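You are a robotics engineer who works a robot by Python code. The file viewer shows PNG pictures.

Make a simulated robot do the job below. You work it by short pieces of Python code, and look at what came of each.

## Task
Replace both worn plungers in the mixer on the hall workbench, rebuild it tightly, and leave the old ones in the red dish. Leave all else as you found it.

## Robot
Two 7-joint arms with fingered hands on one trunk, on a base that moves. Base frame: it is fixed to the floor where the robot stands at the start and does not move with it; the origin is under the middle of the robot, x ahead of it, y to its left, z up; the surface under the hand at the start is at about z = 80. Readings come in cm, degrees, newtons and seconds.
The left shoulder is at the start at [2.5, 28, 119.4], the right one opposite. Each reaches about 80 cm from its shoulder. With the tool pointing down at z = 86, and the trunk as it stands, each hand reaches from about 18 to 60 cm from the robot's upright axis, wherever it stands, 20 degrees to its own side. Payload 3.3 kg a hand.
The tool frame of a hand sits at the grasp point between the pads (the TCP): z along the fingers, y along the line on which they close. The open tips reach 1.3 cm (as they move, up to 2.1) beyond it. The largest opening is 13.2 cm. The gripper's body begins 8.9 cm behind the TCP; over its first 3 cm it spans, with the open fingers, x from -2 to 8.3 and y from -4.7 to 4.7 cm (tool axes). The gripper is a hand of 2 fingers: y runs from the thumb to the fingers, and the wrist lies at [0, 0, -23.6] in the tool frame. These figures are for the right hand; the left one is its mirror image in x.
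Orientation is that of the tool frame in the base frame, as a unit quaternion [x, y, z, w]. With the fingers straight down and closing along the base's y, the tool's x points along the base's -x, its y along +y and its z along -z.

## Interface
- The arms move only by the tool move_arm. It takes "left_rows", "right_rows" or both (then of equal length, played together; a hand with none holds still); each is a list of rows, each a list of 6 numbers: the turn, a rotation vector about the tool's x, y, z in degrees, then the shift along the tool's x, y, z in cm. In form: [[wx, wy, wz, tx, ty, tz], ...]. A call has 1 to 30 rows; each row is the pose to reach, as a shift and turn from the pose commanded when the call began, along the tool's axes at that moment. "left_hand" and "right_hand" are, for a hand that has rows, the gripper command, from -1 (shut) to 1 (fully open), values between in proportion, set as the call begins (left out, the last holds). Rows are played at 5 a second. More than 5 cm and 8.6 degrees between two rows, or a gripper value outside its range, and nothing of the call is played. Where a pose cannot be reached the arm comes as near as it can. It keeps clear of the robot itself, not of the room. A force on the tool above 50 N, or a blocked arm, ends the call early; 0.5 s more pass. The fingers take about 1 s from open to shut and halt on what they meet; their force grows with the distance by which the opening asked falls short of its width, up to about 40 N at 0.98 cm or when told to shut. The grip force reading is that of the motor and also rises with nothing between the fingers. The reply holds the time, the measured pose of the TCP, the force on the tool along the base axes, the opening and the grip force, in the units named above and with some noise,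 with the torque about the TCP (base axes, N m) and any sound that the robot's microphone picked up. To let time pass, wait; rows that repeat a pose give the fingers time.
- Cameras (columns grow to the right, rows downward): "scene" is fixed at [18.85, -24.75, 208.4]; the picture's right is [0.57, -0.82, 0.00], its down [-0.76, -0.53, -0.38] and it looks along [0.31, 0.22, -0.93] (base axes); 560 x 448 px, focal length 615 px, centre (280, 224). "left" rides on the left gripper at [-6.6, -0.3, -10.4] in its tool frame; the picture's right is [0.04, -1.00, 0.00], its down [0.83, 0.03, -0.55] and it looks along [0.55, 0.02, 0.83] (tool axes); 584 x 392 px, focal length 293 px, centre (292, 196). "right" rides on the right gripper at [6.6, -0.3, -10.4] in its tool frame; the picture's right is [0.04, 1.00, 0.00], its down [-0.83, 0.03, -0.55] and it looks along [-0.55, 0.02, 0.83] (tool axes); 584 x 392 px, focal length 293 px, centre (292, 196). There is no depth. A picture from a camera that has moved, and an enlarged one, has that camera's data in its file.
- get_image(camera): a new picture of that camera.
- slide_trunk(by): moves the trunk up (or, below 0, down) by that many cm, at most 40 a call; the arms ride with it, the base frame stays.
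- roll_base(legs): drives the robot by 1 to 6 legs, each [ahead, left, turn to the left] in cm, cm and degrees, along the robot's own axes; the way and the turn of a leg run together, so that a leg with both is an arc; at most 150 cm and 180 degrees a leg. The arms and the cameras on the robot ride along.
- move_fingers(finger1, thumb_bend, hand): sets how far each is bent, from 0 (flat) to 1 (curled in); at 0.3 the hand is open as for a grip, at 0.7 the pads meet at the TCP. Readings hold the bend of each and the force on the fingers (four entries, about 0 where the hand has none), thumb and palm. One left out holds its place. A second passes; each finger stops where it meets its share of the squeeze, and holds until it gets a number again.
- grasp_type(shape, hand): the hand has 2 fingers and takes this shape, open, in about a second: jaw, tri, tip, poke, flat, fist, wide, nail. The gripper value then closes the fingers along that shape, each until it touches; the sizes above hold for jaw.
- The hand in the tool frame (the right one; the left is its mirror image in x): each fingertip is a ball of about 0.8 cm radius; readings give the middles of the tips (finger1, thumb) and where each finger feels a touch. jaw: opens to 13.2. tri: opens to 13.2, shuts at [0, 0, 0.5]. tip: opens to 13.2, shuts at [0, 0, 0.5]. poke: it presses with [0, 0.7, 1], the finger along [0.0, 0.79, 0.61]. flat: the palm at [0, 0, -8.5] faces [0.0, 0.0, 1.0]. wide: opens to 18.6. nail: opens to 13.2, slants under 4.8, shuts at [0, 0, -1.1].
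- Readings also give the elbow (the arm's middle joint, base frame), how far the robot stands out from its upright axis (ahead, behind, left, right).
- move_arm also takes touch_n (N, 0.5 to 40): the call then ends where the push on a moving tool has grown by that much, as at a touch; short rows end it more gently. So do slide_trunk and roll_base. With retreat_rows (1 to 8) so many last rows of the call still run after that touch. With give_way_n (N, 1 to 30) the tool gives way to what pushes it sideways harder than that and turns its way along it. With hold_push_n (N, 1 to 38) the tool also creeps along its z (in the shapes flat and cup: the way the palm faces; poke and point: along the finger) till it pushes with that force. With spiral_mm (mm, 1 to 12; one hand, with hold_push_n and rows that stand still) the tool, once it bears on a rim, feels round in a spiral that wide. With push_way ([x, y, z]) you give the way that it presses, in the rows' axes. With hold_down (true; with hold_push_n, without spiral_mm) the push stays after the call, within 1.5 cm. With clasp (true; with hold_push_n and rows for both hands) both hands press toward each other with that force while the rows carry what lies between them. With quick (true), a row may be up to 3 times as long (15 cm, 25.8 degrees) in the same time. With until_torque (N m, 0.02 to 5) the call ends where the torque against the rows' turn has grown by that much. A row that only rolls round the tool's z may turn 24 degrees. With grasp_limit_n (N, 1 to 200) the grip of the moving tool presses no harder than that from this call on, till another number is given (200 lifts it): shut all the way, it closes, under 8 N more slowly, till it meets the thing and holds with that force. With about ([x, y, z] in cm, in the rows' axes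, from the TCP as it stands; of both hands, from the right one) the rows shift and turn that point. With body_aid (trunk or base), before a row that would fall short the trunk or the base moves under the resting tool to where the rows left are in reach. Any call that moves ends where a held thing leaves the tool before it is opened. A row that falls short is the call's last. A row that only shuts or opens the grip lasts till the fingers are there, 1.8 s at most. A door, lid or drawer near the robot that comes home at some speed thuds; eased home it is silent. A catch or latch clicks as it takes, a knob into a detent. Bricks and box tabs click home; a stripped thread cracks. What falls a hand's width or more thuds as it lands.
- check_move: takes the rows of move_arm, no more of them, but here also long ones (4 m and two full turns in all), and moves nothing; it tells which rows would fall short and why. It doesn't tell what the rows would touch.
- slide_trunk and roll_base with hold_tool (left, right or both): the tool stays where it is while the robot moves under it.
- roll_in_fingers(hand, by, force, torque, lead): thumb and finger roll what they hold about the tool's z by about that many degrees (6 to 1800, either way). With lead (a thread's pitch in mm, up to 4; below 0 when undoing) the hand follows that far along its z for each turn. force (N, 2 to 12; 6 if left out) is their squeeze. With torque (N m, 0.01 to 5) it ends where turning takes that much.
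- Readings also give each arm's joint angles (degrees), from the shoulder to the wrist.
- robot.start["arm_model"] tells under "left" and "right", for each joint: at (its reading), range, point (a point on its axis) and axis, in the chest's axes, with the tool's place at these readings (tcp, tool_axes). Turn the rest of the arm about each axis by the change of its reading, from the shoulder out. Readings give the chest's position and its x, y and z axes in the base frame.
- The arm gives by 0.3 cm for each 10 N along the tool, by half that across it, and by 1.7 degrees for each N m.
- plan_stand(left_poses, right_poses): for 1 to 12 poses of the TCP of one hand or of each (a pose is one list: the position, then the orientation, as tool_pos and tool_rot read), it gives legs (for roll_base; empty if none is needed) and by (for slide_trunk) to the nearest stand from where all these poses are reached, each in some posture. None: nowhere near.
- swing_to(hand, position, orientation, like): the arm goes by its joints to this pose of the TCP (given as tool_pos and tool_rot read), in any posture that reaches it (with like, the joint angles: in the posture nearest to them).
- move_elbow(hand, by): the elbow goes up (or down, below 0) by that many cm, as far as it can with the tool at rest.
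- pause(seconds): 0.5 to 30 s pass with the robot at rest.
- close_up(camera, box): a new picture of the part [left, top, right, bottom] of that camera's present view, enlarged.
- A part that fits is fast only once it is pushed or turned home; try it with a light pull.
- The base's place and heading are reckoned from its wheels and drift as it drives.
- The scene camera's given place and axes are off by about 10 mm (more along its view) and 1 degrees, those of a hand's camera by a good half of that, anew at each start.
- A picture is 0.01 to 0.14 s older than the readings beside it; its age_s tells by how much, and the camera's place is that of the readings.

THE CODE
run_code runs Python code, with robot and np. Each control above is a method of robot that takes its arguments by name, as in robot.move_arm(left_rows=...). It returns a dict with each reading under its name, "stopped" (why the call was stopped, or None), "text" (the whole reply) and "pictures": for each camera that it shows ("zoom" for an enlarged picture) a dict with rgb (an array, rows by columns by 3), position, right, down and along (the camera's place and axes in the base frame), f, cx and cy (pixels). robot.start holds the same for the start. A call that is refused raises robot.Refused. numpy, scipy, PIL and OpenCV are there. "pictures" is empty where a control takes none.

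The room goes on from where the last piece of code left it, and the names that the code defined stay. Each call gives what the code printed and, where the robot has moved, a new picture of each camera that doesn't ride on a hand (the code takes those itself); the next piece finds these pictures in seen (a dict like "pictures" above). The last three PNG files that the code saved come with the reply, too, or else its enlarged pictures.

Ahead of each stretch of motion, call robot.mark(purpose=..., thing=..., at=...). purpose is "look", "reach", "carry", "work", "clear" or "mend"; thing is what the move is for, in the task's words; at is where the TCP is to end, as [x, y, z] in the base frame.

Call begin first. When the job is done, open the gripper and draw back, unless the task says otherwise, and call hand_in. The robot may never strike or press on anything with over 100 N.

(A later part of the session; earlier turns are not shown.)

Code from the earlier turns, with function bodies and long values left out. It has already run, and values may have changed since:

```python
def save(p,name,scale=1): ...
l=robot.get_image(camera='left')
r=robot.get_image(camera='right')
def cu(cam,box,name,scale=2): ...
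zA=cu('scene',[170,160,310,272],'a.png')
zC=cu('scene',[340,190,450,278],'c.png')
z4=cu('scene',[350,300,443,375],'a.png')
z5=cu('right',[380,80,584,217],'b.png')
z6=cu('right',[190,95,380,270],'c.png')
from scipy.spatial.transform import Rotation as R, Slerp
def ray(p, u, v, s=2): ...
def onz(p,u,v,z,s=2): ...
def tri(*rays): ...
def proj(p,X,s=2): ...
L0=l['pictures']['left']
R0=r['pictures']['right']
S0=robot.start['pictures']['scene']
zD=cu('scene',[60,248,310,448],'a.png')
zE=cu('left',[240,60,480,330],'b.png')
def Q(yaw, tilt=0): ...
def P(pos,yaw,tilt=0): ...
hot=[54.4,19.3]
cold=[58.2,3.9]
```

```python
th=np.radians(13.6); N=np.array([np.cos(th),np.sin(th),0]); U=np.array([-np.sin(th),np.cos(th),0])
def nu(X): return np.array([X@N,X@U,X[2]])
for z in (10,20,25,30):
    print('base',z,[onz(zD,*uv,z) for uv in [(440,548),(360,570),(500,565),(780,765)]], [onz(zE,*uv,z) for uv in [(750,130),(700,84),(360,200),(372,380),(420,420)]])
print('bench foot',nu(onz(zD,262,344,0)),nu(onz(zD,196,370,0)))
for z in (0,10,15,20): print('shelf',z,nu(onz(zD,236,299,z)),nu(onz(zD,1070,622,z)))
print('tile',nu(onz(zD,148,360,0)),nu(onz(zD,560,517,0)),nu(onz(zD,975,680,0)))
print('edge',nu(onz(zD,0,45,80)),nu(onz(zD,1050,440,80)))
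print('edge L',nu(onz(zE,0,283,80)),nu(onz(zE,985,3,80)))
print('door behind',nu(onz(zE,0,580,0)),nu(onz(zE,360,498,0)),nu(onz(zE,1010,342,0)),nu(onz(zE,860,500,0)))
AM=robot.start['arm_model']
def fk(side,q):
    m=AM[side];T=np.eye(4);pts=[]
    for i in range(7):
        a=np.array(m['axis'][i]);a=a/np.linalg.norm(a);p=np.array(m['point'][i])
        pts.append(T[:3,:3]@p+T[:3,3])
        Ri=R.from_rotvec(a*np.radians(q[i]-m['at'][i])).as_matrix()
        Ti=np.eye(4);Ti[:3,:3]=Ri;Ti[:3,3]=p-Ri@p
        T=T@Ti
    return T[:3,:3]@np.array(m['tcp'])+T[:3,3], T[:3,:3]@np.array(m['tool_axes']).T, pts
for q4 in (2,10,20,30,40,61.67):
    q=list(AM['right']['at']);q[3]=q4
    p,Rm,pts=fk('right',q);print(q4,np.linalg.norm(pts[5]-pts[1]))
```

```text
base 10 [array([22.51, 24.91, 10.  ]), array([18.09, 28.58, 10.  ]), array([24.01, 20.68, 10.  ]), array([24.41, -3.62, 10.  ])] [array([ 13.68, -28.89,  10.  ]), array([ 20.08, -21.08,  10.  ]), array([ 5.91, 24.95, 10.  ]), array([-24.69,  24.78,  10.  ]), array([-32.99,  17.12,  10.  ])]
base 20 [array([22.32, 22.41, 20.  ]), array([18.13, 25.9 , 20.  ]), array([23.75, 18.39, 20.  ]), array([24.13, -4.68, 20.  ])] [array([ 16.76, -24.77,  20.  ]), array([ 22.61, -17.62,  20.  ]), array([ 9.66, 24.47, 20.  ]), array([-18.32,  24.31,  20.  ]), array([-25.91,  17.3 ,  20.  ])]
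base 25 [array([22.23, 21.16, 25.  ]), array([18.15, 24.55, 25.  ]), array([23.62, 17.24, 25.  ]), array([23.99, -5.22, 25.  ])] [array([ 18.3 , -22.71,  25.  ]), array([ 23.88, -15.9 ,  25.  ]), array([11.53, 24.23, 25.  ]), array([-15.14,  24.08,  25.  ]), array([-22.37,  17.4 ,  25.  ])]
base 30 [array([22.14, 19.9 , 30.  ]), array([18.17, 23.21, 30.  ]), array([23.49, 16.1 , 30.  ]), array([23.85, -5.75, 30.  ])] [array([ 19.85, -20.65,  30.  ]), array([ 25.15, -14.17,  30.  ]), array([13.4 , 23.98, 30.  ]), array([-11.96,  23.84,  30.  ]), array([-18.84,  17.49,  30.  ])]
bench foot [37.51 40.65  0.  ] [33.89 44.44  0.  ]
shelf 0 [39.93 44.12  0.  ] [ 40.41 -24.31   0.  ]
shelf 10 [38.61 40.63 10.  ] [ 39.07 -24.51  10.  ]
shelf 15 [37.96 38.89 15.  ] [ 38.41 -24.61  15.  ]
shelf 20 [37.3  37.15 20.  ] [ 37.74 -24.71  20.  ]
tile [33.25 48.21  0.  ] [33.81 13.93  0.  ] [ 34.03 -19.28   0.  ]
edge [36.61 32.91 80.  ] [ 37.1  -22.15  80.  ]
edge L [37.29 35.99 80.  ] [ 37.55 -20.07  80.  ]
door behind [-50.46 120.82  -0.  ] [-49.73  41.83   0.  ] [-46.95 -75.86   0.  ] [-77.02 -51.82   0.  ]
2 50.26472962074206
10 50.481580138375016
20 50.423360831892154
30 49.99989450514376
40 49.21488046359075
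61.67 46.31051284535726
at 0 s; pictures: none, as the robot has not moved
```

```python
from scipy.optimize import least_squares
def ik(side,pos,Rm,q0,w=0.02):
    rng=np.array(AM[side]['range']);mid=rng.mean(1);half=(rng[:,1]-rng[:,0])/2
    def f(q):
        p,M,_=fk(side,q)
        return np.r_[(p-pos)*3,R.from_matrix(M@Rm.T).as_rotvec()*100, w*10*((q-mid)/half)**3]
    s=least_squares(f,np.clip(q0,rng[:,0]+.1,rng[:,1]-.1),bounds=(rng[:,0],rng[:,1]))
    p,M,pts=fk(side,s.x)
    return s.x,np.linalg.norm(p-pos)+np.linalg.norm(R.from_matrix(M@Rm.T).as_rotvec())*20,pts
def B(n,u,z): return N*n+U*u+np.array([0,0,z])
CH=np.array(robot.start['chest axes']).T
def test(nb,ub,phi,dz,targets):
    h=13.6+phi;Rb=R.from_euler('z',h,degrees=True).as_matrix()
    cp=B(nb,ub,0)+Rb@np.array([0.75,0,119.35+dz]);Rc=Rb@CH
    for name,(n,u,z,yaw) in targets.items():
        q,e,pts=ik('right',Rc.T@(B(n,u,z)-cp),Rc.T@Q(13.6+yaw).as_matrix(),np.array(AM['right']['at']))
        print('  ',name,round(e,2),q.round(0),'elbow',nu(Rc@pts[3]+cp).round(0))
T={'hot lo':(57.5,6,86,0),'hot hi':(57.5,6,101,0),'cold lo':(57.5,-10,86,0),'cold hi':(57.5,-10,101,0),'rear':(70.3,-30,83.5,0),'rear hi':(70.3,-30,91,0),'front':(45,-43,83.5,0),'park':(44,-20,81.5,0),'park2':(44,5,81.5,0)}
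for c in [(4,-2,35,0),(4,-2,35,-8),(4,-2,45,0),(4,-2,45,-8),(4,-2,45,6)]:
    print(c);test(*c,T)
```

```text
(4, -2, 35, 0)
   hot lo 0.0 [ 101.   15. -123.   65.  -66.   21.   87.] elbow [ 48. -12. 123.]
   hot hi 0.0 [ 124.   11. -134.   68.  -68.   43.   88.] elbow [ 45. -12. 133.]
   cold lo 0.0 [ 106.   47. -122.   97.  -68.    8.   83.] elbow [ 51. -28. 124.]
   cold hi 0.0 [ 136.   41. -135.   99.  -74.   30.   84.] elbow [ 47. -28. 134.]
   rear 0.0 [  94.   55. -121.   43.  -70.   22.   26.] elbow [ 50. -31. 119.]
   rear hi 0.0 [ 111.   55. -133.   48.  -77.   26.   27.] elbow [ 50. -32. 124.]
   front 0.0 [ 27. 118. -77. 120. -37.   2.  41.] elbow [ 34. -48. 130.]
   park 0.0 [  93.   71. -116.  135.  -72.  -16.   96.] elbow [ 47. -39. 119.]
   park2 0.0 [  97.   17. -118.   99.  -64.    1.  116.] elbow [ 49. -12. 121.]
(4, -2, 35, -8)
   hot lo 0.0 [ 114.   14. -128.   69.  -67.   32.   89.] elbow [ 47. -12. 121.]
   hot hi 0.0 [ 134.    3. -147.   60.  -66.   62.   83.] elbow [ 41. -10. 129.]
   cold lo 0.0 [ 123.   45. -129.  100.  -71.   19.   85.] elbow [ 49. -28. 121.]
   cold hi 0.0 [ 148.   33. -143.   92.  -76.   44.   77.] elbow [ 43. -26. 131.]
   rear 0.0 [ 112.   55. -134.   48.  -77.   27.   27.] elbow [ 50. -32. 116.]
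   rear hi 0.02 [ 123.   48. -147.   43.  -84.   37.   21.] elbow [ 49. -30. 120.]
   front 0.0 [ 37. 129. -68. 125. -52.  12.  42.] elbow [ 29. -48. 125.]
   park 0.01 [ 133.   68. -140.  144.  -73.    1.  105.] elbow [ 46. -39. 118.]
   park2 0.0 [ 112.   18. -119.  106.  -63.   13.  121.] elbow [ 48. -13. 120.]
(4, -2, 45, 0)
   hot lo 0.0 [ 104.   34. -122.   85.  -67.   12.   96.] elbow [ 53. -13. 124.]
   hot hi 0.0 [ 130.   29. -133.   88.  -70.   34.   96.] elbow [ 50. -14. 134.]
   cold lo 0.0 [ 109.   67. -121.  110.  -74.    2.   87.] elbow [ 53. -29. 122.]
   cold hi 0.0 [ 149.   58. -140.  112.  -82.   25.   88.] elbow [ 50. -29. 132.]
   rear 0.0 [  93.   79. -109.   59.  -75.    9.   26.] elbow [ 51. -34. 119.]
   rear hi 0.0 [ 132.   77. -141.   62.  -84.   12.   27.] elbow [ 51. -35. 123.]
   front 0.0 [ -8. 124. -94. 121.  13.   3.  44.] elbow [ 45. -37. 133.]
   park 0.0 [ 45.  89. -70. 144. -74. -21.  96.] elbow [ 48. -39. 118.]
   park2 0.0 [  98.   31. -118.  113.  -65.   -5.  125.] elbow [ 53. -11. 121.]
(4, -2, 45, -8)
   hot lo 0.0 [ 119.   33. -127.   89.  -69.   23.   98.] elbow [ 52. -13. 122.]
   hot hi 0.0 [ 141.   22. -141.   80.  -72.   49.   90.] elbow [ 46. -13. 131.]
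   cold lo 0.0 [ 132.   64. -132.  113.  -79.   13.   89.] elbow [ 52. -29. 119.]
   cold hi 0.38 [ 161.   48. -147.  105.  -84.   39.   82.] elbow [ 47. -28. 130.]
   rear 0.0 [ 135.   77. -144.   63.  -84.   13.   27.] elbow [ 51. -35. 115.]
   rear hi 5.15 [ 133.   67. -147.   51.  -84.   23.   22.] elbow [ 52. -31. 118.]
   front 0.0 [ 41. 143. -90. 126. -41.  13.  34.] elbow [ 30. -44. 128.]
   park 4.17 [ 143.   85. -147.  144.  -84.    1.  102.] elbow [ 49. -37. 113.]
   park2 0.0 [ 114.   31. -120.  120.  -65.    8.  131.] elbow [ 52. -12. 120.]
(4, -2, 45, 6)
   hot lo 0.0 [  93.   34. -116.   79.  -65.    6.   91.] elbow [ 53. -12. 125.]
   hot hi 0.0 [ 121.   33. -128.   89.  -69.   25.   98.] elbow [ 52. -13. 136.]
   cold lo 0.0 [  91.   66. -112.  104.  -68.   -5.   82.] elbow [ 54. -28. 124.]
   cold hi 0.0 [ 135.   64. -133.  113.  -80.   15.   89.] elbow [ 52. -29. 134.]
   rear 0.0 [ 73.  75. -99.  53. -65.  12.  27.] elbow [ 52. -33. 122.]
   rear hi 0.0 [  98.   79. -111.   60.  -78.    8.   26.] elbow [ 51. -34. 125.]
   front 0.0 [ -9. 112. -90. 114.  11.  -2.  45.] elbow [ 46. -39. 134.]
   park 0.0 [ 38.  84. -77. 133. -61. -30.  85.] elbow [ 48. -38. 121.]
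   park2 0.0 [  85.   30. -115.  104.  -64.  -12.  117.] elbow [ 53. -11. 121.]
at 0 s; pictures: none, as the robot has not moved
```

```python
cur=robot.start
def pose(side='right',o=None):
    o=o or cur
    return np.array(o[side+'_tool_pos'],float),R.from_quat(o[side+'_tool_rot'])
def rel(p0,R0,p,Rr):
    return list(map(float,np.r_[np.degrees((R0.inv()*Rr).as_rotvec()),R0.inv().apply(np.array(p)-p0)]))
def show(o=None,side='right'):
    o=o or cur
    p,Rr=pose(side,o)
    x=Rr.apply([-1,0,0]);zz=Rr.apply([0,0,1])
    print('t',o['t'],'stop:',o['stopped'],'| pos',p,'yaw %.1f'%np.degrees(np.arctan2(x[1],x[0])),'z',np.round(zz,3).tolist(),'F',o[side+'_contact_force'],'M',o[side+'_moment'],'w',o[side+'_gripper_width'],'gf',o[side+'_grip_force'],'tips',o[side+'_fingertips'],'ff',o[side+'_finger forces'],'q',o[side+'_joint angles'])
    known=('t:','left_','right_','trunk travel','robot x','stands out','chest ')
    for ln in o['text'].split('\n'):
        if ln.strip() and not ln.startswith(known): print('   >>',ln)
p0,R0_=pose('left')
tgt=np.array([30,23,116.3])
rows=[rel(p0,R0_,p0+(tgt-p0)*s,R0_) for s in (0.2,0.5,0.8,1.0)]
print(robot.check_move(left_rows=rows)['text'])
robot.mark(purpose='clear',thing='left hand, away from the door post before the base turns',at=list(tgt))
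cur=robot.move_arm(left_rows=rows); show(side='left'); print(cur['left_elbow'],cur['stands out'])
```

```text
every row is in reach
left fingertips at the last pose, as now bent (base frame): [[29.8, 30.6, 115.9], [29.8, 15.7, 115.9]]
t 1.4 stop: None | pos [ 29.97  23.09 116.27] yaw 0.1 z [0.002, 0.0, -1.0] F [0.5, 1.5, 0.0] M [-0.04, 0.0, 0.02] w 13.19 gf 0.1 tips [[0.01, 7.5, 0.5], [0.05, -7.48, 0.42]] ff [0.0, 0.1, 0.0, 0.0, 0.1, 0.1] q [159.9, 27.1, -118.5, 111.7, -76.6, 57.1, -104.2]
   >> left joints allow a turn about the tool's z of: [70.0, -270.0]
[13.56, 39.05, 143.98] [51.1, 28.0, 45.9, 35.2]
at 1 s; pictures: scene
```

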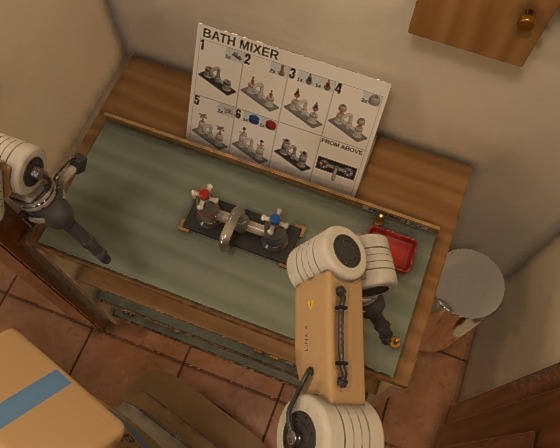

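```python
robot.mark(purpose='reach',thing='mixer on the workbench',at=[50,20,110.8])
cur=robot.roll_base(legs=[[3.4,-2.5,48.7]]); show(); print(cur['robot x, y, heading'],cur['chest position'])
PICS=[]
def snap(name=None,box=None,scale=2):
    o=robot.close_up(camera='right',box=box) if box else robot.get_image(camera='right')
    p=o['pictures']['zoom' if box else 'right']
    p['tool']=pose()
    PICS.append(p)
    if name: save(p,name,scale)
    print('pic',len(PICS)-1,name,box)
    return p
p=snap('a.png')
print(p.keys())
```

```text
t 4.0 stop: None | pos [ 49.99  19.91 110.87] yaw 48.2 z [0.002, -0.004, -1.0] F [-0.3, -0.2, -0.1] M [0.03, 0.0, 0.0] w 13.2 gf 0.1 tips [[0.06, 7.4, 0.55], [-0.02, -7.38, 0.51]] ff [0.0, 0.1, 0.0, 0.0, 0.0, 0.1] q [134.3, 3.7, -130.4, 61.2, -84.0, 53.7, 44.3]
[3.76, -0.86, 48.1] [4.71, -0.14, 119.33]
pic 0 a.png None
dict_keys(['position', 'right', 'down', 'along', 'f', 'cx', 'cy', 'age_s', 'rgb', 'tool'])
at 4 s; pictures: scene, a.png
```

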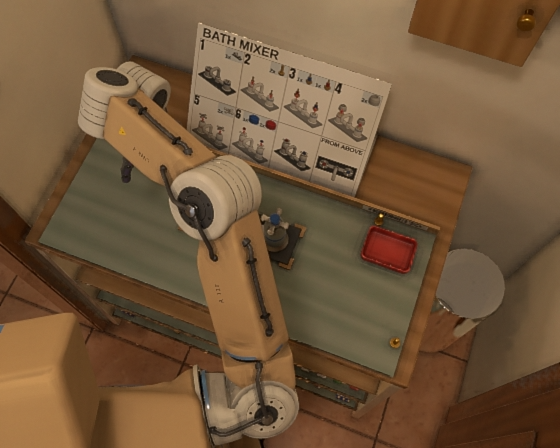

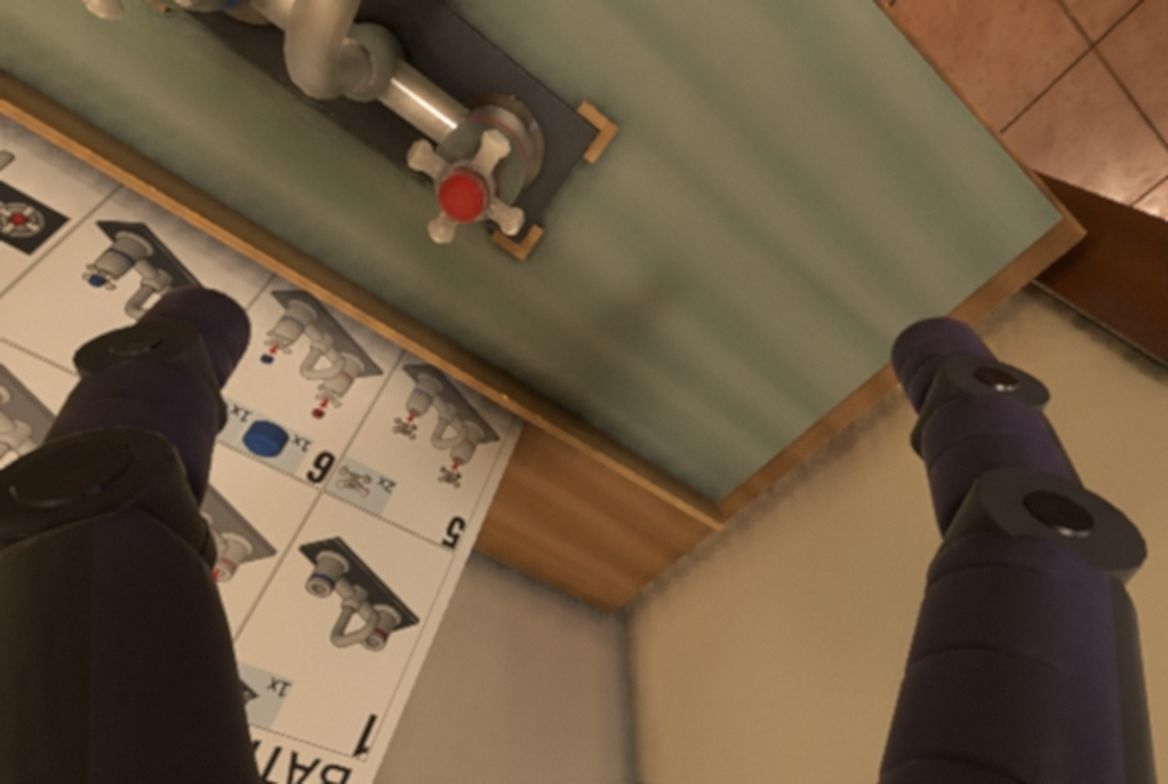

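```python
p1=snap('a.png',[170,30,330,137])
p2=snap('b.png',[40,120,160,200])
p3=snap('c.png',[420,130,540,210])
print('red cap',tri(ray(zA,274,262),ray(PICS[0],461,198)))
for z in (80,80.6,81): print(z,onz(PICS[0],618,128,z),onz(PICS[0],523,260,z),onz(zA,64,549,z),onz(zA,216,230,z))
```

```text
pic 1 a.png [170, 30, 330, 137]
pic 2 b.png [40, 120, 160, 200]
pic 3 c.png [420, 130, 540, 210]
red cap (array([ 52.48,  16.29, 100.75]), [0.26, 0.26])
80 [48.54 21.24 80.  ] [59.43 23.91 80.  ] [48.18 23.56 80.  ] [58.49 26.14 80.  ]
80.6 [48.5  21.15 80.6 ] [59.23 23.77 80.6 ] [48.05 23.34 80.6 ] [58.3 25.9 80.6]
81 [48.47 21.08 81.  ] [59.1  23.69 81.  ] [47.96 23.19 81.  ] [58.18 25.74 81.  ]
at 4 s; pictures: a.png, b.png, c.png
```

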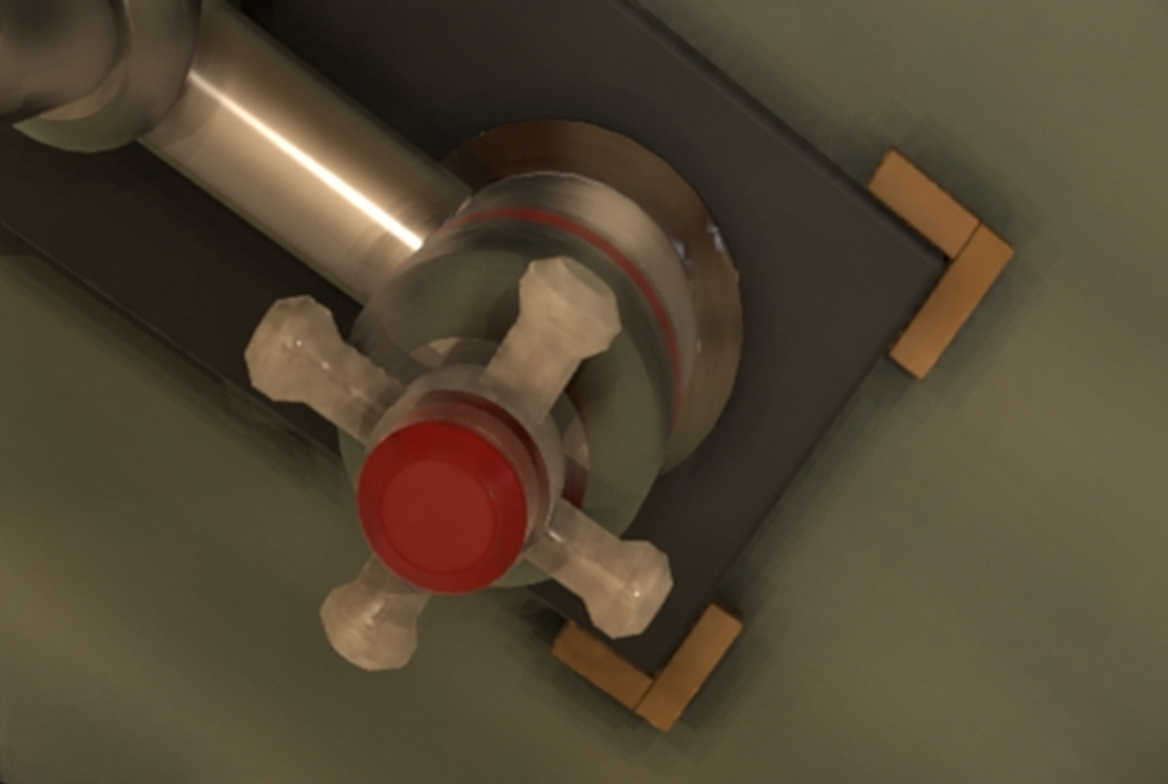

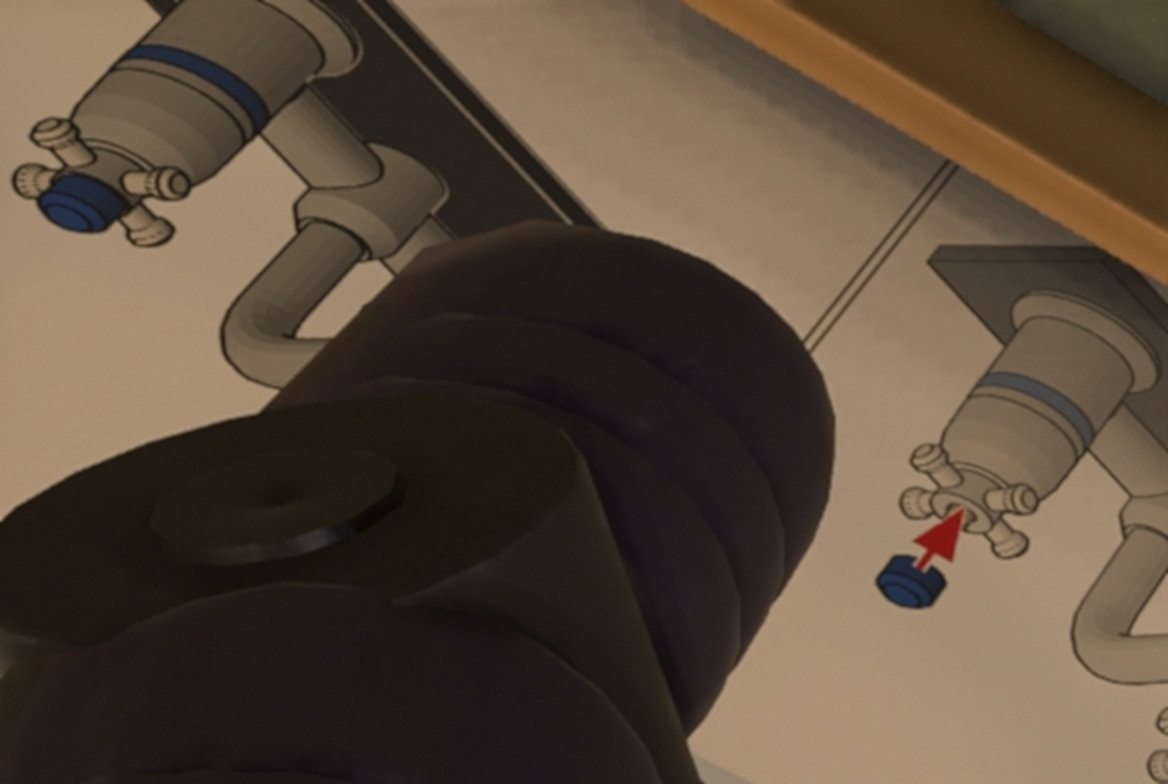

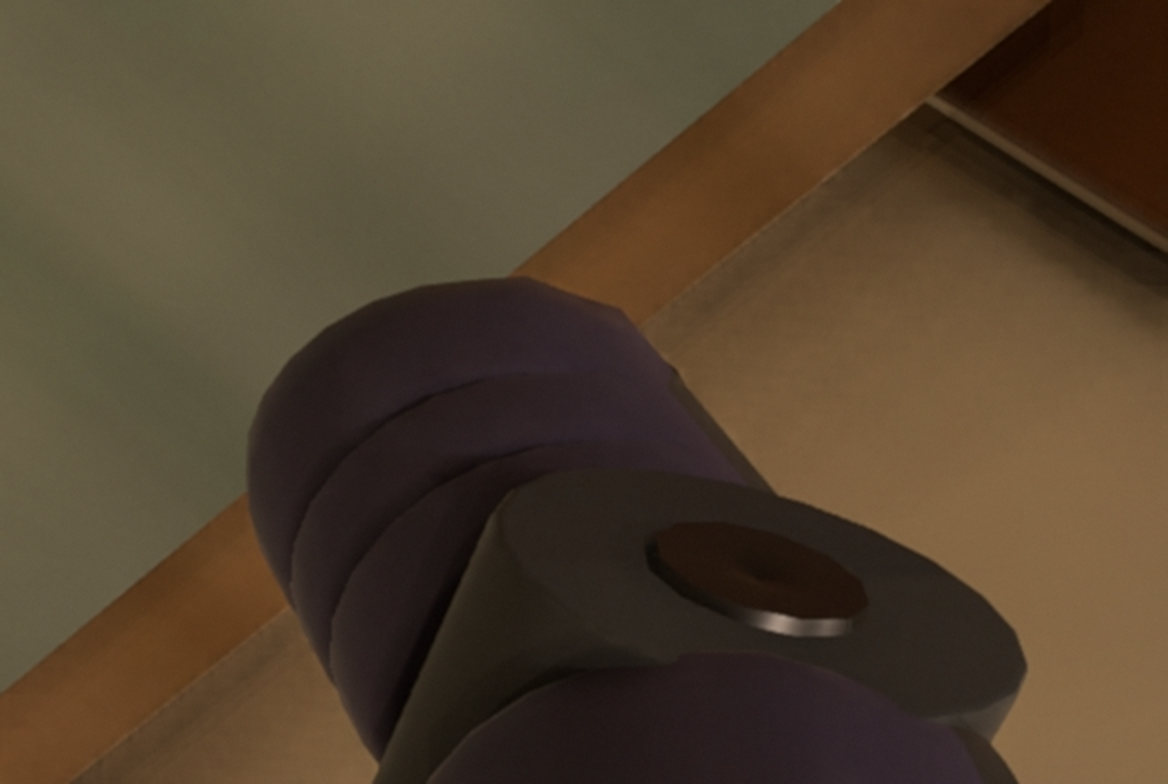

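```python
np.set_printoptions(precision=4,suppress=True)
for p in PICS: print(p['position'],p['right'],p['along'],p['f'],p['cx'],p['cy'])
np.set_printoptions(precision=2,suppress=True)
fl=onz(p1,558,305,81); print(fl)
for z in (92,93,94,95,96): print(onz(p1,438,517,z))
o=robot.get_image(camera='right'); print(o.keys()); print(o['text'])
print(robot.check_move(right_rows=[rel(*pose(),[54.8,17.3,99],Q(-31.4))])['text'])
```

```text
[ 45.86  14.78 121.31] [-0.772   0.6356 -0.0034] [ 0.3533  0.4245 -0.8336] 292.6 292.0 196.0
[ 45.86  14.78 121.31] [-0.772   0.6356 -0.0034] [ 0.3533  0.4245 -0.8336] 1068.1 445.3 606.6
[ 45.86  14.78 121.31] [-0.772   0.6356 -0.0034] [ 0.3533  0.4245 -0.8336] 1424.2 1226.4 371.2
[ 45.86  14.78 121.31] [-0.772   0.6356 -0.0034] [ 0.3533  0.4245 -0.8336] 1424.2 -622.9 322.5
[55.25 16.71 81.  ]
[55.83 17.08 92.  ]
[55.49 17.   93.  ]
[55.15 16.92 94.  ]
[54.81 16.84 95.  ]
[54.47 16.76 96.  ]
dict_keys(['stopped', 'text', 'taken', 'pictures'])
taken
every row is in reach
right fingertips at the last pose, as now bent (base frame): [[58.6, 23.4, 98.5], [50.9, 10.8, 98.5]]
at 4 s; pictures: scene
```

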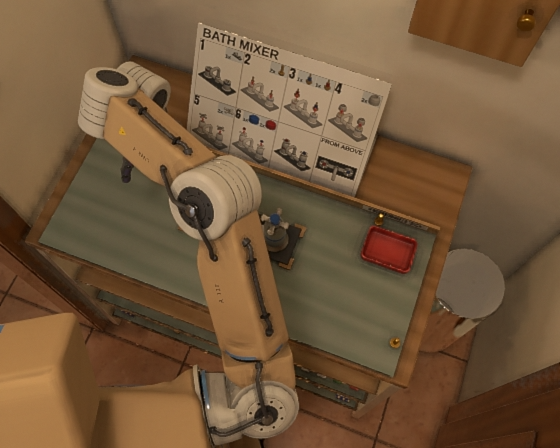

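```python
cmd=pose()
LOG=[]
def W(w): return float(np.clip(w/13.2*2-1,-1,1))
def smooth_rows(p0,Ra,wps,v=3.0,w=8.0,rnd=1.5,ease=True):
    # wps: list of (pos,Rot); rounded corners, even pace
    Ps=[np.array(p0,float)]+[np.array(p,float) for p,_ in wps]; Rs=[Ra]+[r for _,r in wps]
    pts=[];rs=[]
    rv=[np.zeros(3)]
    for i in range(len(Ps)-1):
        n=max(2,int(max(np.linalg.norm(Ps[i+1]-Ps[i])/0.05,np.degrees((Rs[i].inv()*Rs[i+1]).magnitude())/0.2)))
        s=np.linspace(0,1,n+1)[(0 if i==0 else 1):]
        pts.append(Ps[i]+np.outer(s,Ps[i+1]-Ps[i])); rs.append(Slerp([0,1],R.concatenate([Rs[i],Rs[i+1]]))(s))
    pts=np.vstack(pts);rs=R.concatenate(rs)
    k=int(rnd/0.05); sm=pts.copy(); cs=np.vstack([np.zeros(3),np.cumsum(pts,0)])
    for i in range(len(pts)):
        h=min(k,i,len(pts)-1-i); sm[i]=(cs[i+h+1]-cs[i-h])/(2*h+1)
    pts=sm
    c=np.r_[0,np.cumsum(np.maximum(np.linalg.norm(np.diff(pts,axis=0),axis=1)/v,np.degrees((rs[:-1].inv()*rs[1:]).magnitude())/w))]
    T=c[-1]
    if ease and T>1.2:
        n=int(np.ceil(T+1)); wts=np.ones(n); wts[0]=0.6; wts[-1]=0.4
    else:
        n=max(1,int(np.ceil(T))); wts=np.ones(n)
    ts=np.cumsum(wts)/wts.sum()*T
    idx=np.minimum(np.searchsorted(c,ts-1e-9),len(c)-1); idx[-1]=len(c)-1
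    return [(pts[i],rs[int(i)]) for i in idx]
def go(wps,v=3.0,w=8.0,rnd=1.5,width=None,hold=0,ease=True,start=None,quiet=False,**kw):
    global cur,cmd
    p0,Ra=start or cmd
    seq=smooth_rows(p0,Ra,wps,v,w,rnd,ease)
    seq+= [seq[-1]]*hold
    assert len(seq)<=30,len(seq)
    rows=[rel(p0,Ra,p,r) for p,r in seq]
    if width is not None: kw['right_hand']=W(width)
    cur=robot.move_arm(right_rows=rows,**kw); LOG.append(cur)
    if cur['stopped'] or 'hold_push_n' in kw or 'give_way_n' in kw: cmd=pose()
    else: cmd=(np.array(wps[-1][0],float),wps[-1][1])
    if not quiet:
        show(); pm,Rm=pose(); print('    err',pm-np.array(wps[-1][0]),np.degrees((Rm*wps[-1][1].inv()).as_rotvec()),'rows',len(rows))
    return cur
robot.mark(purpose='reach',thing='red cap of the hot tap',at=[55.2,16.9,94])
cur=robot.grasp_type(shape='tip',hand='right'); show()
cmd=pose()
go([([54.5,16.9,103],Q(10))],width=9)
p4=snap('a.png')
```

```text
t 4.8 stop: None | pos [ 50.02  19.9  110.86] yaw 48.2 z [-0.001, -0.003, -1.0] F [-0.9, 0.2, -0.3] M [-0.01, 0.0, -0.01] w 13.2 gf 0.1 tips [[0.06, 7.4, 0.55], [-0.02, -7.38, 0.51]] ff [0.1, 0.0, 0.0, 0.1, 0.0, 0.1] q [134.2, 3.7, -130.4, 61.2, -84.0, 53.7, 44.3]
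t 7.2 stop: None | pos [ 54.45  16.57 103.03] yaw 10.3 z [0.002, 0.0, -1.0] F [0.5, -0.5, 0.2] M [-0.01, -0.02, -0.03] w 8.79 gf 0.2 tips [[0.02, 5.29, 0.58], [-0.1, -5.25, 0.46]] ff [0.0, 0.0, 0.0, 0.0, 0.0, 0.1] q [126.6, 18.1, -125.8, 75.0, -76.6, 37.8, 88.8]
   >> right joints allow a turn about the tool's z of: [80.0, -270.0]
    err [-0.05 -0.33  0.03] [ 0.01 -0.11  0.33] rows 6
pic 4 a.png None
at 7 s; pictures: scene, a.png
```

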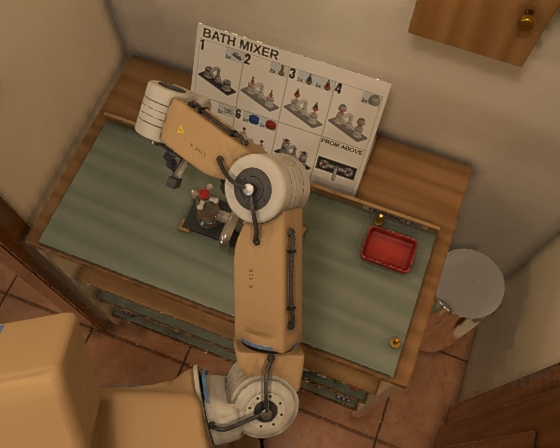

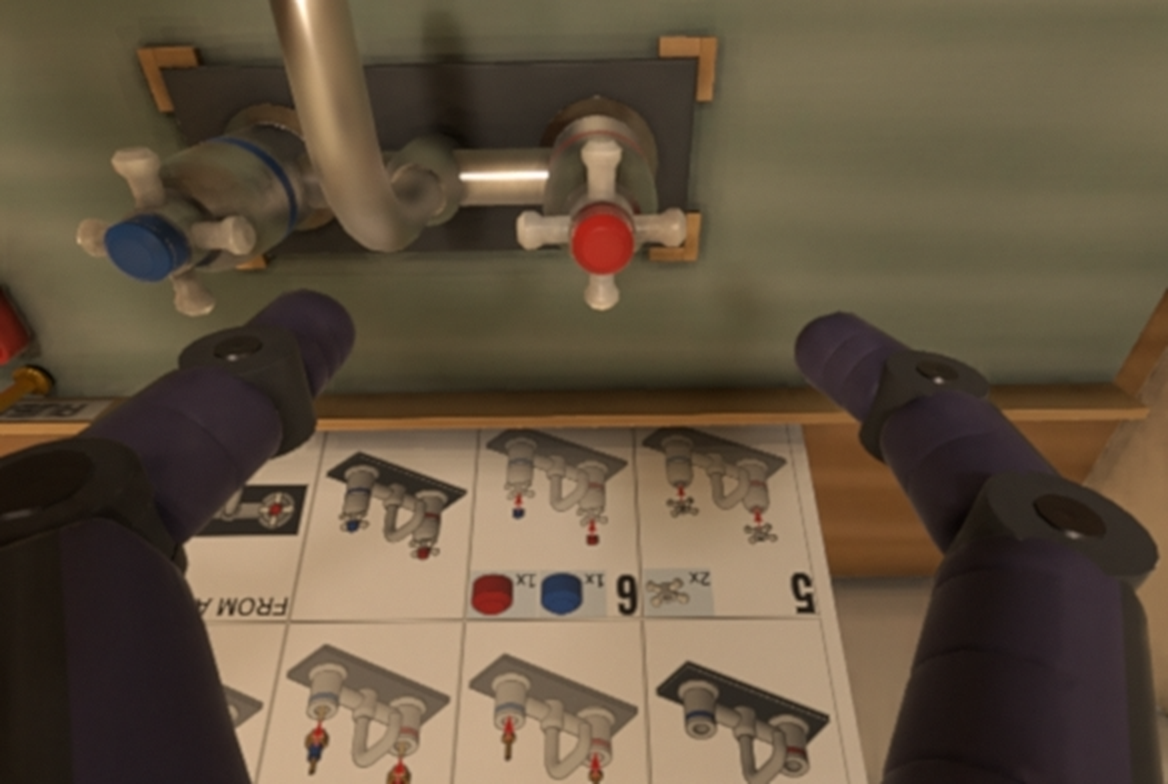

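```python
p5=snap('a.png',[200,10,420,158])
p6=snap('b.png',[20,10,240,158])
p7=snap('c.png',[0,130,200,264])
def tool_from_pic(p):
    # nominal mount from the first picture
    Mc=np.array([p['right'],p['down'],p['along']]).T
    Rt=R.from_matrix(Mc@MC0.T); return np.array(p['position'])-Rt.apply(PC0),Rt
pt,Rt=pose('right',robot.start)
PC0=Rt.inv().apply(R0['position']-pt); MC0=Rt.inv().as_matrix()@np.array([R0['right'],R0['down'],R0['along']]).T
print(PC0,np.round(MC0.T,4).tolist())
for p in PICS:
    pt,Rt=p['tool']; print(Rt.inv().apply(p['position']-pt), np.round(Rt.inv().apply(p['along']),4).tolist(), p['position'])
```

```text
pic 5 a.png [200, 10, 420, 158]
pic 6 b.png [20, 10, 240, 158]
pic 7 c.png [0, 130, 200, 264]
[  6.6   -0.35 -10.49] [[0.0427, 0.9991, 0.0018], [-0.8333, 0.0367, -0.5514], [-0.5511, 0.022, 0.8341]]
[  6.59  -0.38 -10.43] [-0.5533, 0.023, 0.8326] [ 45.86  14.78 121.31]
[  6.59  -0.38 -10.43] [-0.5533, 0.023, 0.8326] [ 45.86  14.78 121.31]
[  6.59  -0.38 -10.43] [-0.5533, 0.023, 0.8326] [ 45.86  14.78 121.31]
[  6.59  -0.38 -10.43] [-0.5533, 0.023, 0.8326] [ 45.86  14.78 121.31]
[  6.59  -0.22 -10.43] [-0.551, 0.0217, 0.8343] [ 47.99  15.17 113.45]
[  6.59  -0.22 -10.43] [-0.551, 0.0217, 0.8343] [ 47.99  15.17 113.45]
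[  6.59  -0.22 -10.43] [-0.551, 0.0217, 0.8343] [ 47.99  15.17 113.45]
[  6.59  -0.22 -10.43] [-0.551, 0.0217, 0.8343] [ 47.99  15.17 113.45]
at 7 s; pictures: a.png, b.png, c.png
```

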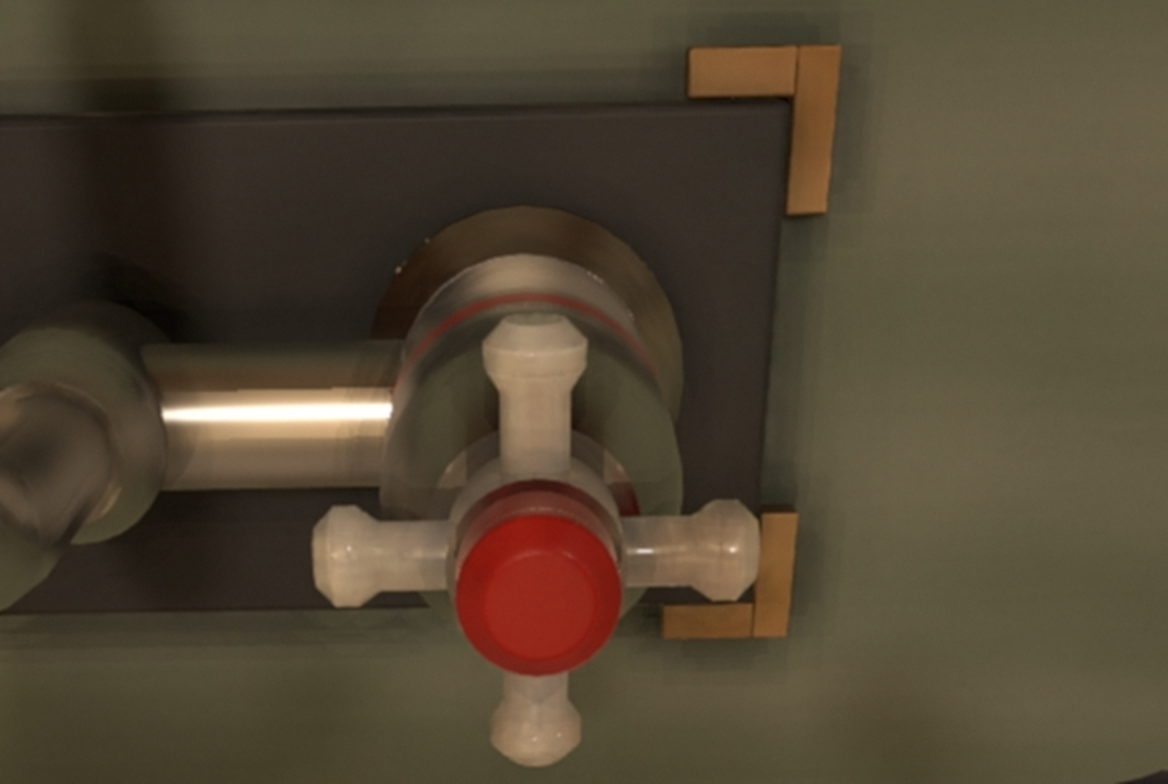

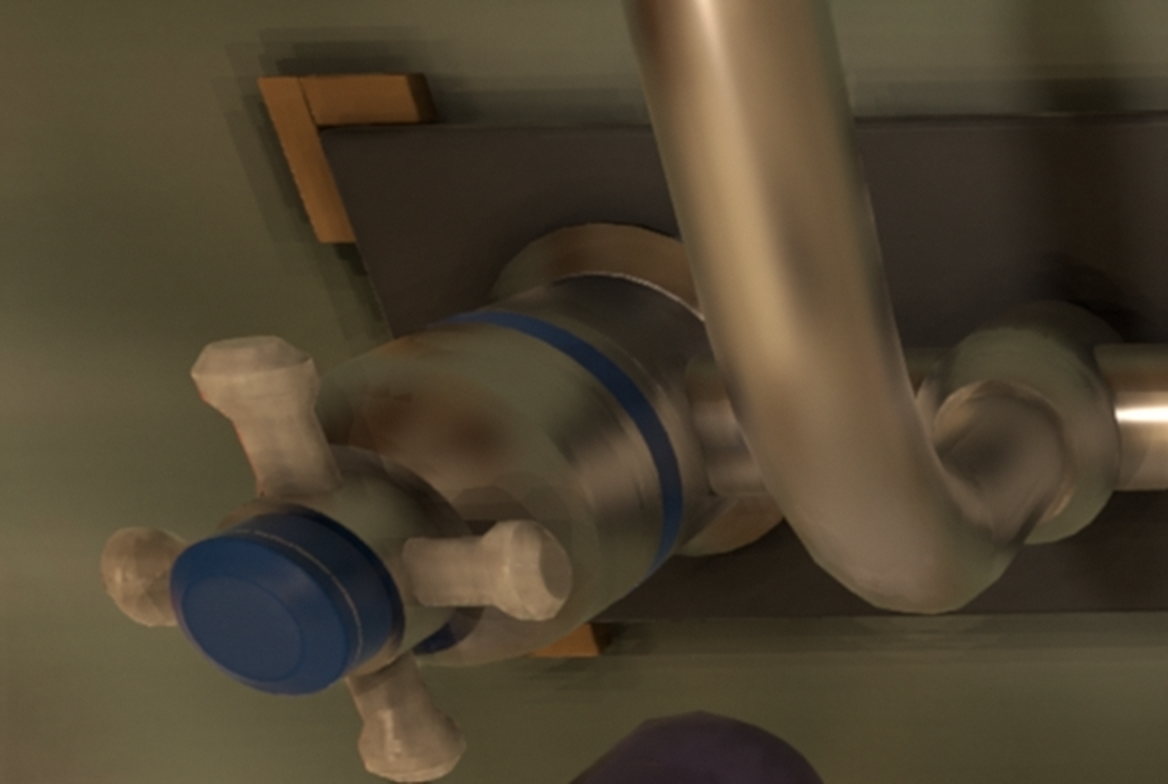

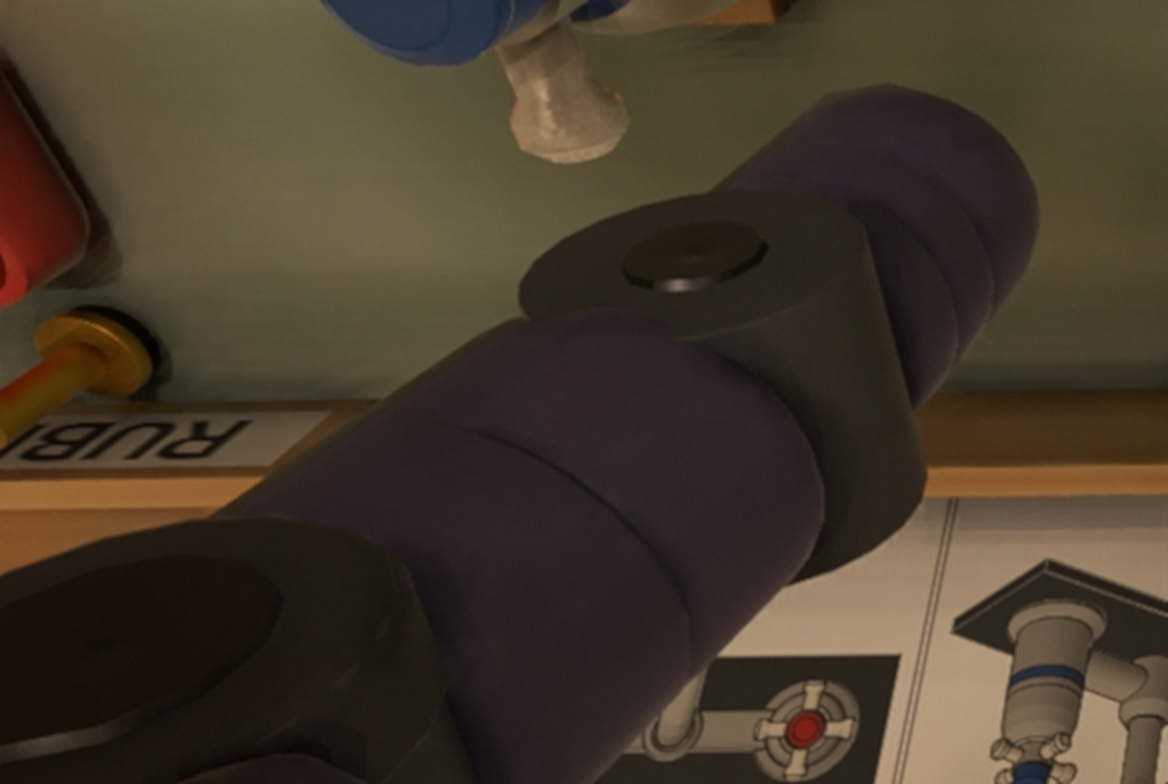

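```python
X,e=tri(ray(p1,438,517),ray(p5,540,606)); print(X,e)
print(tri(ray(p1,1014,252),ray(p5,841,45)),tri(ray(p1,667,732),ray(p5,787,637)))
assert X[2]<95.5
go([([X[0],X[1],X[2]+3.5],Q(-31.4))],width=4.5)
p8=snap('a.png')
print(tool_from_pic(p8)[0])
```

```text
[ 50.99  16.04 105.48] [0.24, 0.24]
(array([47.9 , 19.68, 90.58]), [0.05, 0.05]) (array([55.78, 21.61, 90.47]), [0.21, 0.21])
Traceback (most recent call last):
  File "code15", line 4, in <module>
    assert X[2]<95.5
           ^^^^^^^^^
AssertionError
at 7 s; pictures: none, as the robot has not moved
```

```python
for z in (78,80.6,83,86,90):
    a,b=onz(p1,1014,252,z),onz(p1,667,732,z); c,d=onz(p5,841,45,z),onz(p5,787,637,z); e=onz(p6,259,78,z)
    print(z,a,b,'%.2f'%np.linalg.norm(a-b),c,d,'%.2f'%np.linalg.norm(c-d),e,'%.2f'%np.linalg.norm(c-e))
    a,b=onz(zA,64,549,z),onz(zA,216,230,z); c=onz(zA,1088,538,z); print('   scene',np.linalg.norm(a-b),np.linalg.norm(c-b))
    a,b=onz(z5,154,297,z),onz(z5,158,656,z); print('   start right',a,b,np.linalg.norm(a-b))
for z in (92,94,96): print(onz(p1,438,517,z),onz(p5,540,606,z))
```

```text
78 [48.7  21.61 78.  ] [60.11 24.39 78.  ] 11.74 [47.9  22.22 78.  ] [59.66 25.07 78.  ] 12.10 [55.   -7.21 78.  ] 30.28
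   scene 10.782655758994213 27.219865086064797
   start right [55.39 -2.27 78.  ] [66.89  0.84 78.  ] 11.91270369596509
80.6 [48.53 21.2  80.6 ] [59.25 23.81 80.6 ] 11.04 [47.91 21.71 80.6 ] [58.8  24.34 80.6 ] 11.21 [54.48 -5.57 80.6 ] 28.06
   scene 10.567664156437585 26.677137714716874
   start right [54.43 -3.37 80.6 ] [65.24 -0.45 80.6 ] 11.197556394891222
83 [48.37 20.82 83.  ] [58.47 23.28 83.  ] 10.39 [47.91 21.23 83.  ] [58.01 23.67 83.  ] 10.39 [54.01 -4.05 83.  ] 26.01
   scene 10.36921036946223 26.17615860270341
   start right [53.54 -4.4  83.  ] [63.72 -1.65 83.  ] 10.537420424669193
86 [48.18 20.35 86.  ] [57.48 22.61 86.  ] 9.57 [47.92 20.63 86.  ] [57.03 22.84 86.  ] 9.37 [53.42 -2.16 86.  ] 23.44
   scene 10.121143135743033 25.549934712686586
   start right [52.44 -5.68 86.  ] [61.81 -3.14 86.  ] 9.712250461891648
90 [47.91 19.72 90.  ] [56.16 21.72 90.  ] 8.49 [47.93 19.84 90.  ] [55.71 21.72 90.  ] 8.00 [52.63  0.37 90.  ] 20.03
   scene 9.790386824117448 24.714969525997482
   start right [50.96 -7.38 90.  ] [59.28 -5.13 90.  ] 8.61202384485493
[55.83 17.08 92.  ] [55.37 17.57 92.  ]
[55.15 16.92 94.  ] [54.69 17.34 94.  ]
[54.47 16.76 96.  ] [54.   17.12 96.  ]
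at 7 s; pictures: none, as the robot has not moved
```

```python
OBS=[] # (pic, cam, epoch, name, u, v)
def ob(p,cam,ep,**k):
    for n,(u,v) in k.items(): OBS.append((p,cam,ep,n,u,v))
ob(zA,'s',0,NL=(64,549),FL=(216,230),FR=(1088,538),hot=(274,262),cold=(840,462))
ob(z5,'r',0,NR=(154,297),FR=(158,656))
ob(z6,'r',0,fp=(244,150),rp=(758,707),fd=(265,117))
ob(z4,'s',0,fp=(575,475),fd=(545,510))
ob(zC,'s',0,rp=(418,263),rd=(397,313))
ob(p1,'r',1,NL=(1014,252),FL=(667,732),hot=(438,517))
ob(p5,'r',1,NL=(841,45),FL=(787,637),hot=(540,606))
ob(p6,'r',1,NR=(259,78),cold=(241,626))
ob(p7,'r',1,rd=(88,350))
def fix(p,dp,dr):
    M=np.array([p['right'],p['down'],p['along']]).T
    q=dict(p); q['position']=np.array(p['position'])+M@dp; M2=M@R.from_rotvec(np.radians(dr)).as_matrix()
    q['right'],q['down'],q['along']=M2.T; return q
def pts_of(x):
    cx,cy,a,zb,hl,hw,d,zc=x[15:23]; n=np.array([np.cos(a),np.sin(a),0]);u=np.array([-n[1],n[0],0]);c=np.array([cx,cy,0]);Z=np.array([0,0,1.])
    Pn={'NL':c-n*hw+u*hl+Z*zb,'FL':c+n*hw+u*hl+Z*zb,'NR':c-n*hw-u*hl+Z*zb,'FR':c+n*hw-u*hl+Z*zb}
    c2=c+np.r_[x[29:31],0]
    Pn['hot']=c2+u*d+Z*zc;Pn['cold']=c2-u*d+Z*zc
    Pn['fp']=np.r_[x[23:25],x[27]];Pn['rp']=np.r_[x[25:27],x[27]];Pn['fd']=np.r_[x[23:25],x[28]];Pn['rd']=np.r_[x[25:27],x[28]]
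    return Pn
EXTRA=[]
def resid(x,verbose=False):
    Pn=pts_of(x);r=[]
    for p,cam,ep,n,u,v in OBS:
        k=0 if cam=='r' else 6
        q=fix(p,x[k:k+3],x[k+3:k+6]);X=Pn[n]
        if ep==0 and cam=='r': X=R.from_euler('z',x[14],degrees=True).apply(X)+np.r_[x[12:14],0]
        e=(proj(q,X)-[u,v])/2/p['f']; dist=np.linalg.norm(X-q['position'])
        r+=list(e*dist/0.04)
        if verbose: print(cam,ep,n,np.round(e*dist,3).tolist())
    r+=list(x[0:3]/0.35)+list(x[3:6]/0.4)+list(x[6:9]/1.0)+list(x[9:12]/0.8)+list(x[12:15]/0.4)+list(x[29:31]/0.05)
    for f in EXTRA: r+=list(f(x))
    return np.array(r)
x0=np.r_[np.zeros(15),56,9,th,82.7,13,5.2,8,96,53,-31,75,-14,86,82.8,0,0]
def solve():
    global XS,PN,x0
    s=least_squares(resid,x0);XS=s.x;x0=XS;PN=pts_of(XS);sd=np.sqrt(np.diag(np.linalg.inv(s.jac.T@s.jac)))
    print('cost',s.cost);print('mount',XS[:6],sd[:6]);print('scene',XS[6:12],'drift',XS[12:15]);print('mixer',XS[15:23],sd[15:23],np.degrees(XS[17]));print('pl',XS[23:29],sd[23:29])
    print(PN)
solve();resid(XS,True);
```

```text
cost 23.40425562241234
mount [ 0.33  0.64  0.49 -0.13  0.05 -0.07] [0.1  0.2  0.29 0.15 0.2  0.26]
scene [-0.03 -0.62 -0.25 -0.12  0.58  0.32] drift [-0.3  -0.66  0.8 ]
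mixer [56.9  10.24  0.24 82.51 13.18  5.25  7.74 94.97] [0.08 0.08 0.01 0.45 0.09 0.04 0.06 0.39] 13.570730464283228
pl [ 54.04 -30.53  75.51 -13.88  85.28  82.46] [0.23 0.31 0.24 0.26 0.46 0.47]
{'NL': array([48.7 , 21.83, 82.51]), 'FL': array([58.92, 24.29, 82.51]), 'NR': array([54.89, -3.81, 82.51]), 'FR': array([65.11, -1.34, 82.51]), 'hot': array([55.09, 17.73, 94.97]), 'cold': array([58.72,  2.69, 94.97]), 'fp': array([ 54.04, -30.53,  85.28]), 'rp': array([ 75.51, -13.88,  85.28]), 'fd': array([ 54.04, -30.53,  82.46]), 'rd': array([ 75.51, -13.88,  82.46])}
s 0 NL [-0.026, 0.053]
s 0 FL [-0.003, -0.019]
s 0 FR [0.075, -0.047]
s 0 hot [-0.027, -0.001]
s 0 cold [0.006, -0.019]
r 0 NR [0.108, 0.076]
r 0 FR [-0.071, -0.059]
r 0 fp [-0.037, 0.005]
r 0 rp [0.01, 0.002]
r 0 fd [-0.006, -0.013]
s 0 fp [-0.013, -0.003]
s 0 fd [-0.016, -0.032]
s 0 rp [-0.002, 0.029]
s 0 rd [0.008, 0.037]
r 1 NL [0.018, 0.018]
r 1 FL [-0.007, -0.009]
r 1 hot [0.006, -0.011]
r 1 NL [-0.011, 0.019]
r 1 FL [-0.03, -0.031]
r 1 hot [-0.013, -0.006]
r 1 NR [0.004, -0.035]
r 1 cold [0.008, 0.007]
r 1 rd [0.013, 0.037]
at 7 s; pictures: none, as the robot has not moved
```

```python
go([([55.1,17.7,98.5],Q(-31.4))],width=4.5)
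p8=snap('a.png')
print(tool_from_pic(p8)[0])
p9=snap('b.png',[190,70,410,218])
```

```text
t 9.1 stop: None | pos [55.12 17.54 98.63] yaw -31.3 z [0.001, -0.002, -1.0] F [-0.3, 0.1, 0.6] M [0.0, 0.02, -0.02] w 4.44 gf 0.1 tips [[-0.07, 3.03, 0.46], [0.02, -3.09, 0.52]] ff [0.1, 0.1, 0.1, 0.0, 0.0, 0.0] q [120.4, 18.0, -125.9, 74.0, -72.6, 33.2, 132.0]
   >> right joints allow a turn about the tool's z of: [40.0, -310.0]
    err [ 0.02 -0.16  0.13] [-0.14 -0.08  0.08] rows 7
pic 8 a.png None
[55.11 17.63 98.68]
pic 9 b.png [190, 70, 410, 218]
at 9 s; pictures: scene, a.png, b.png
```

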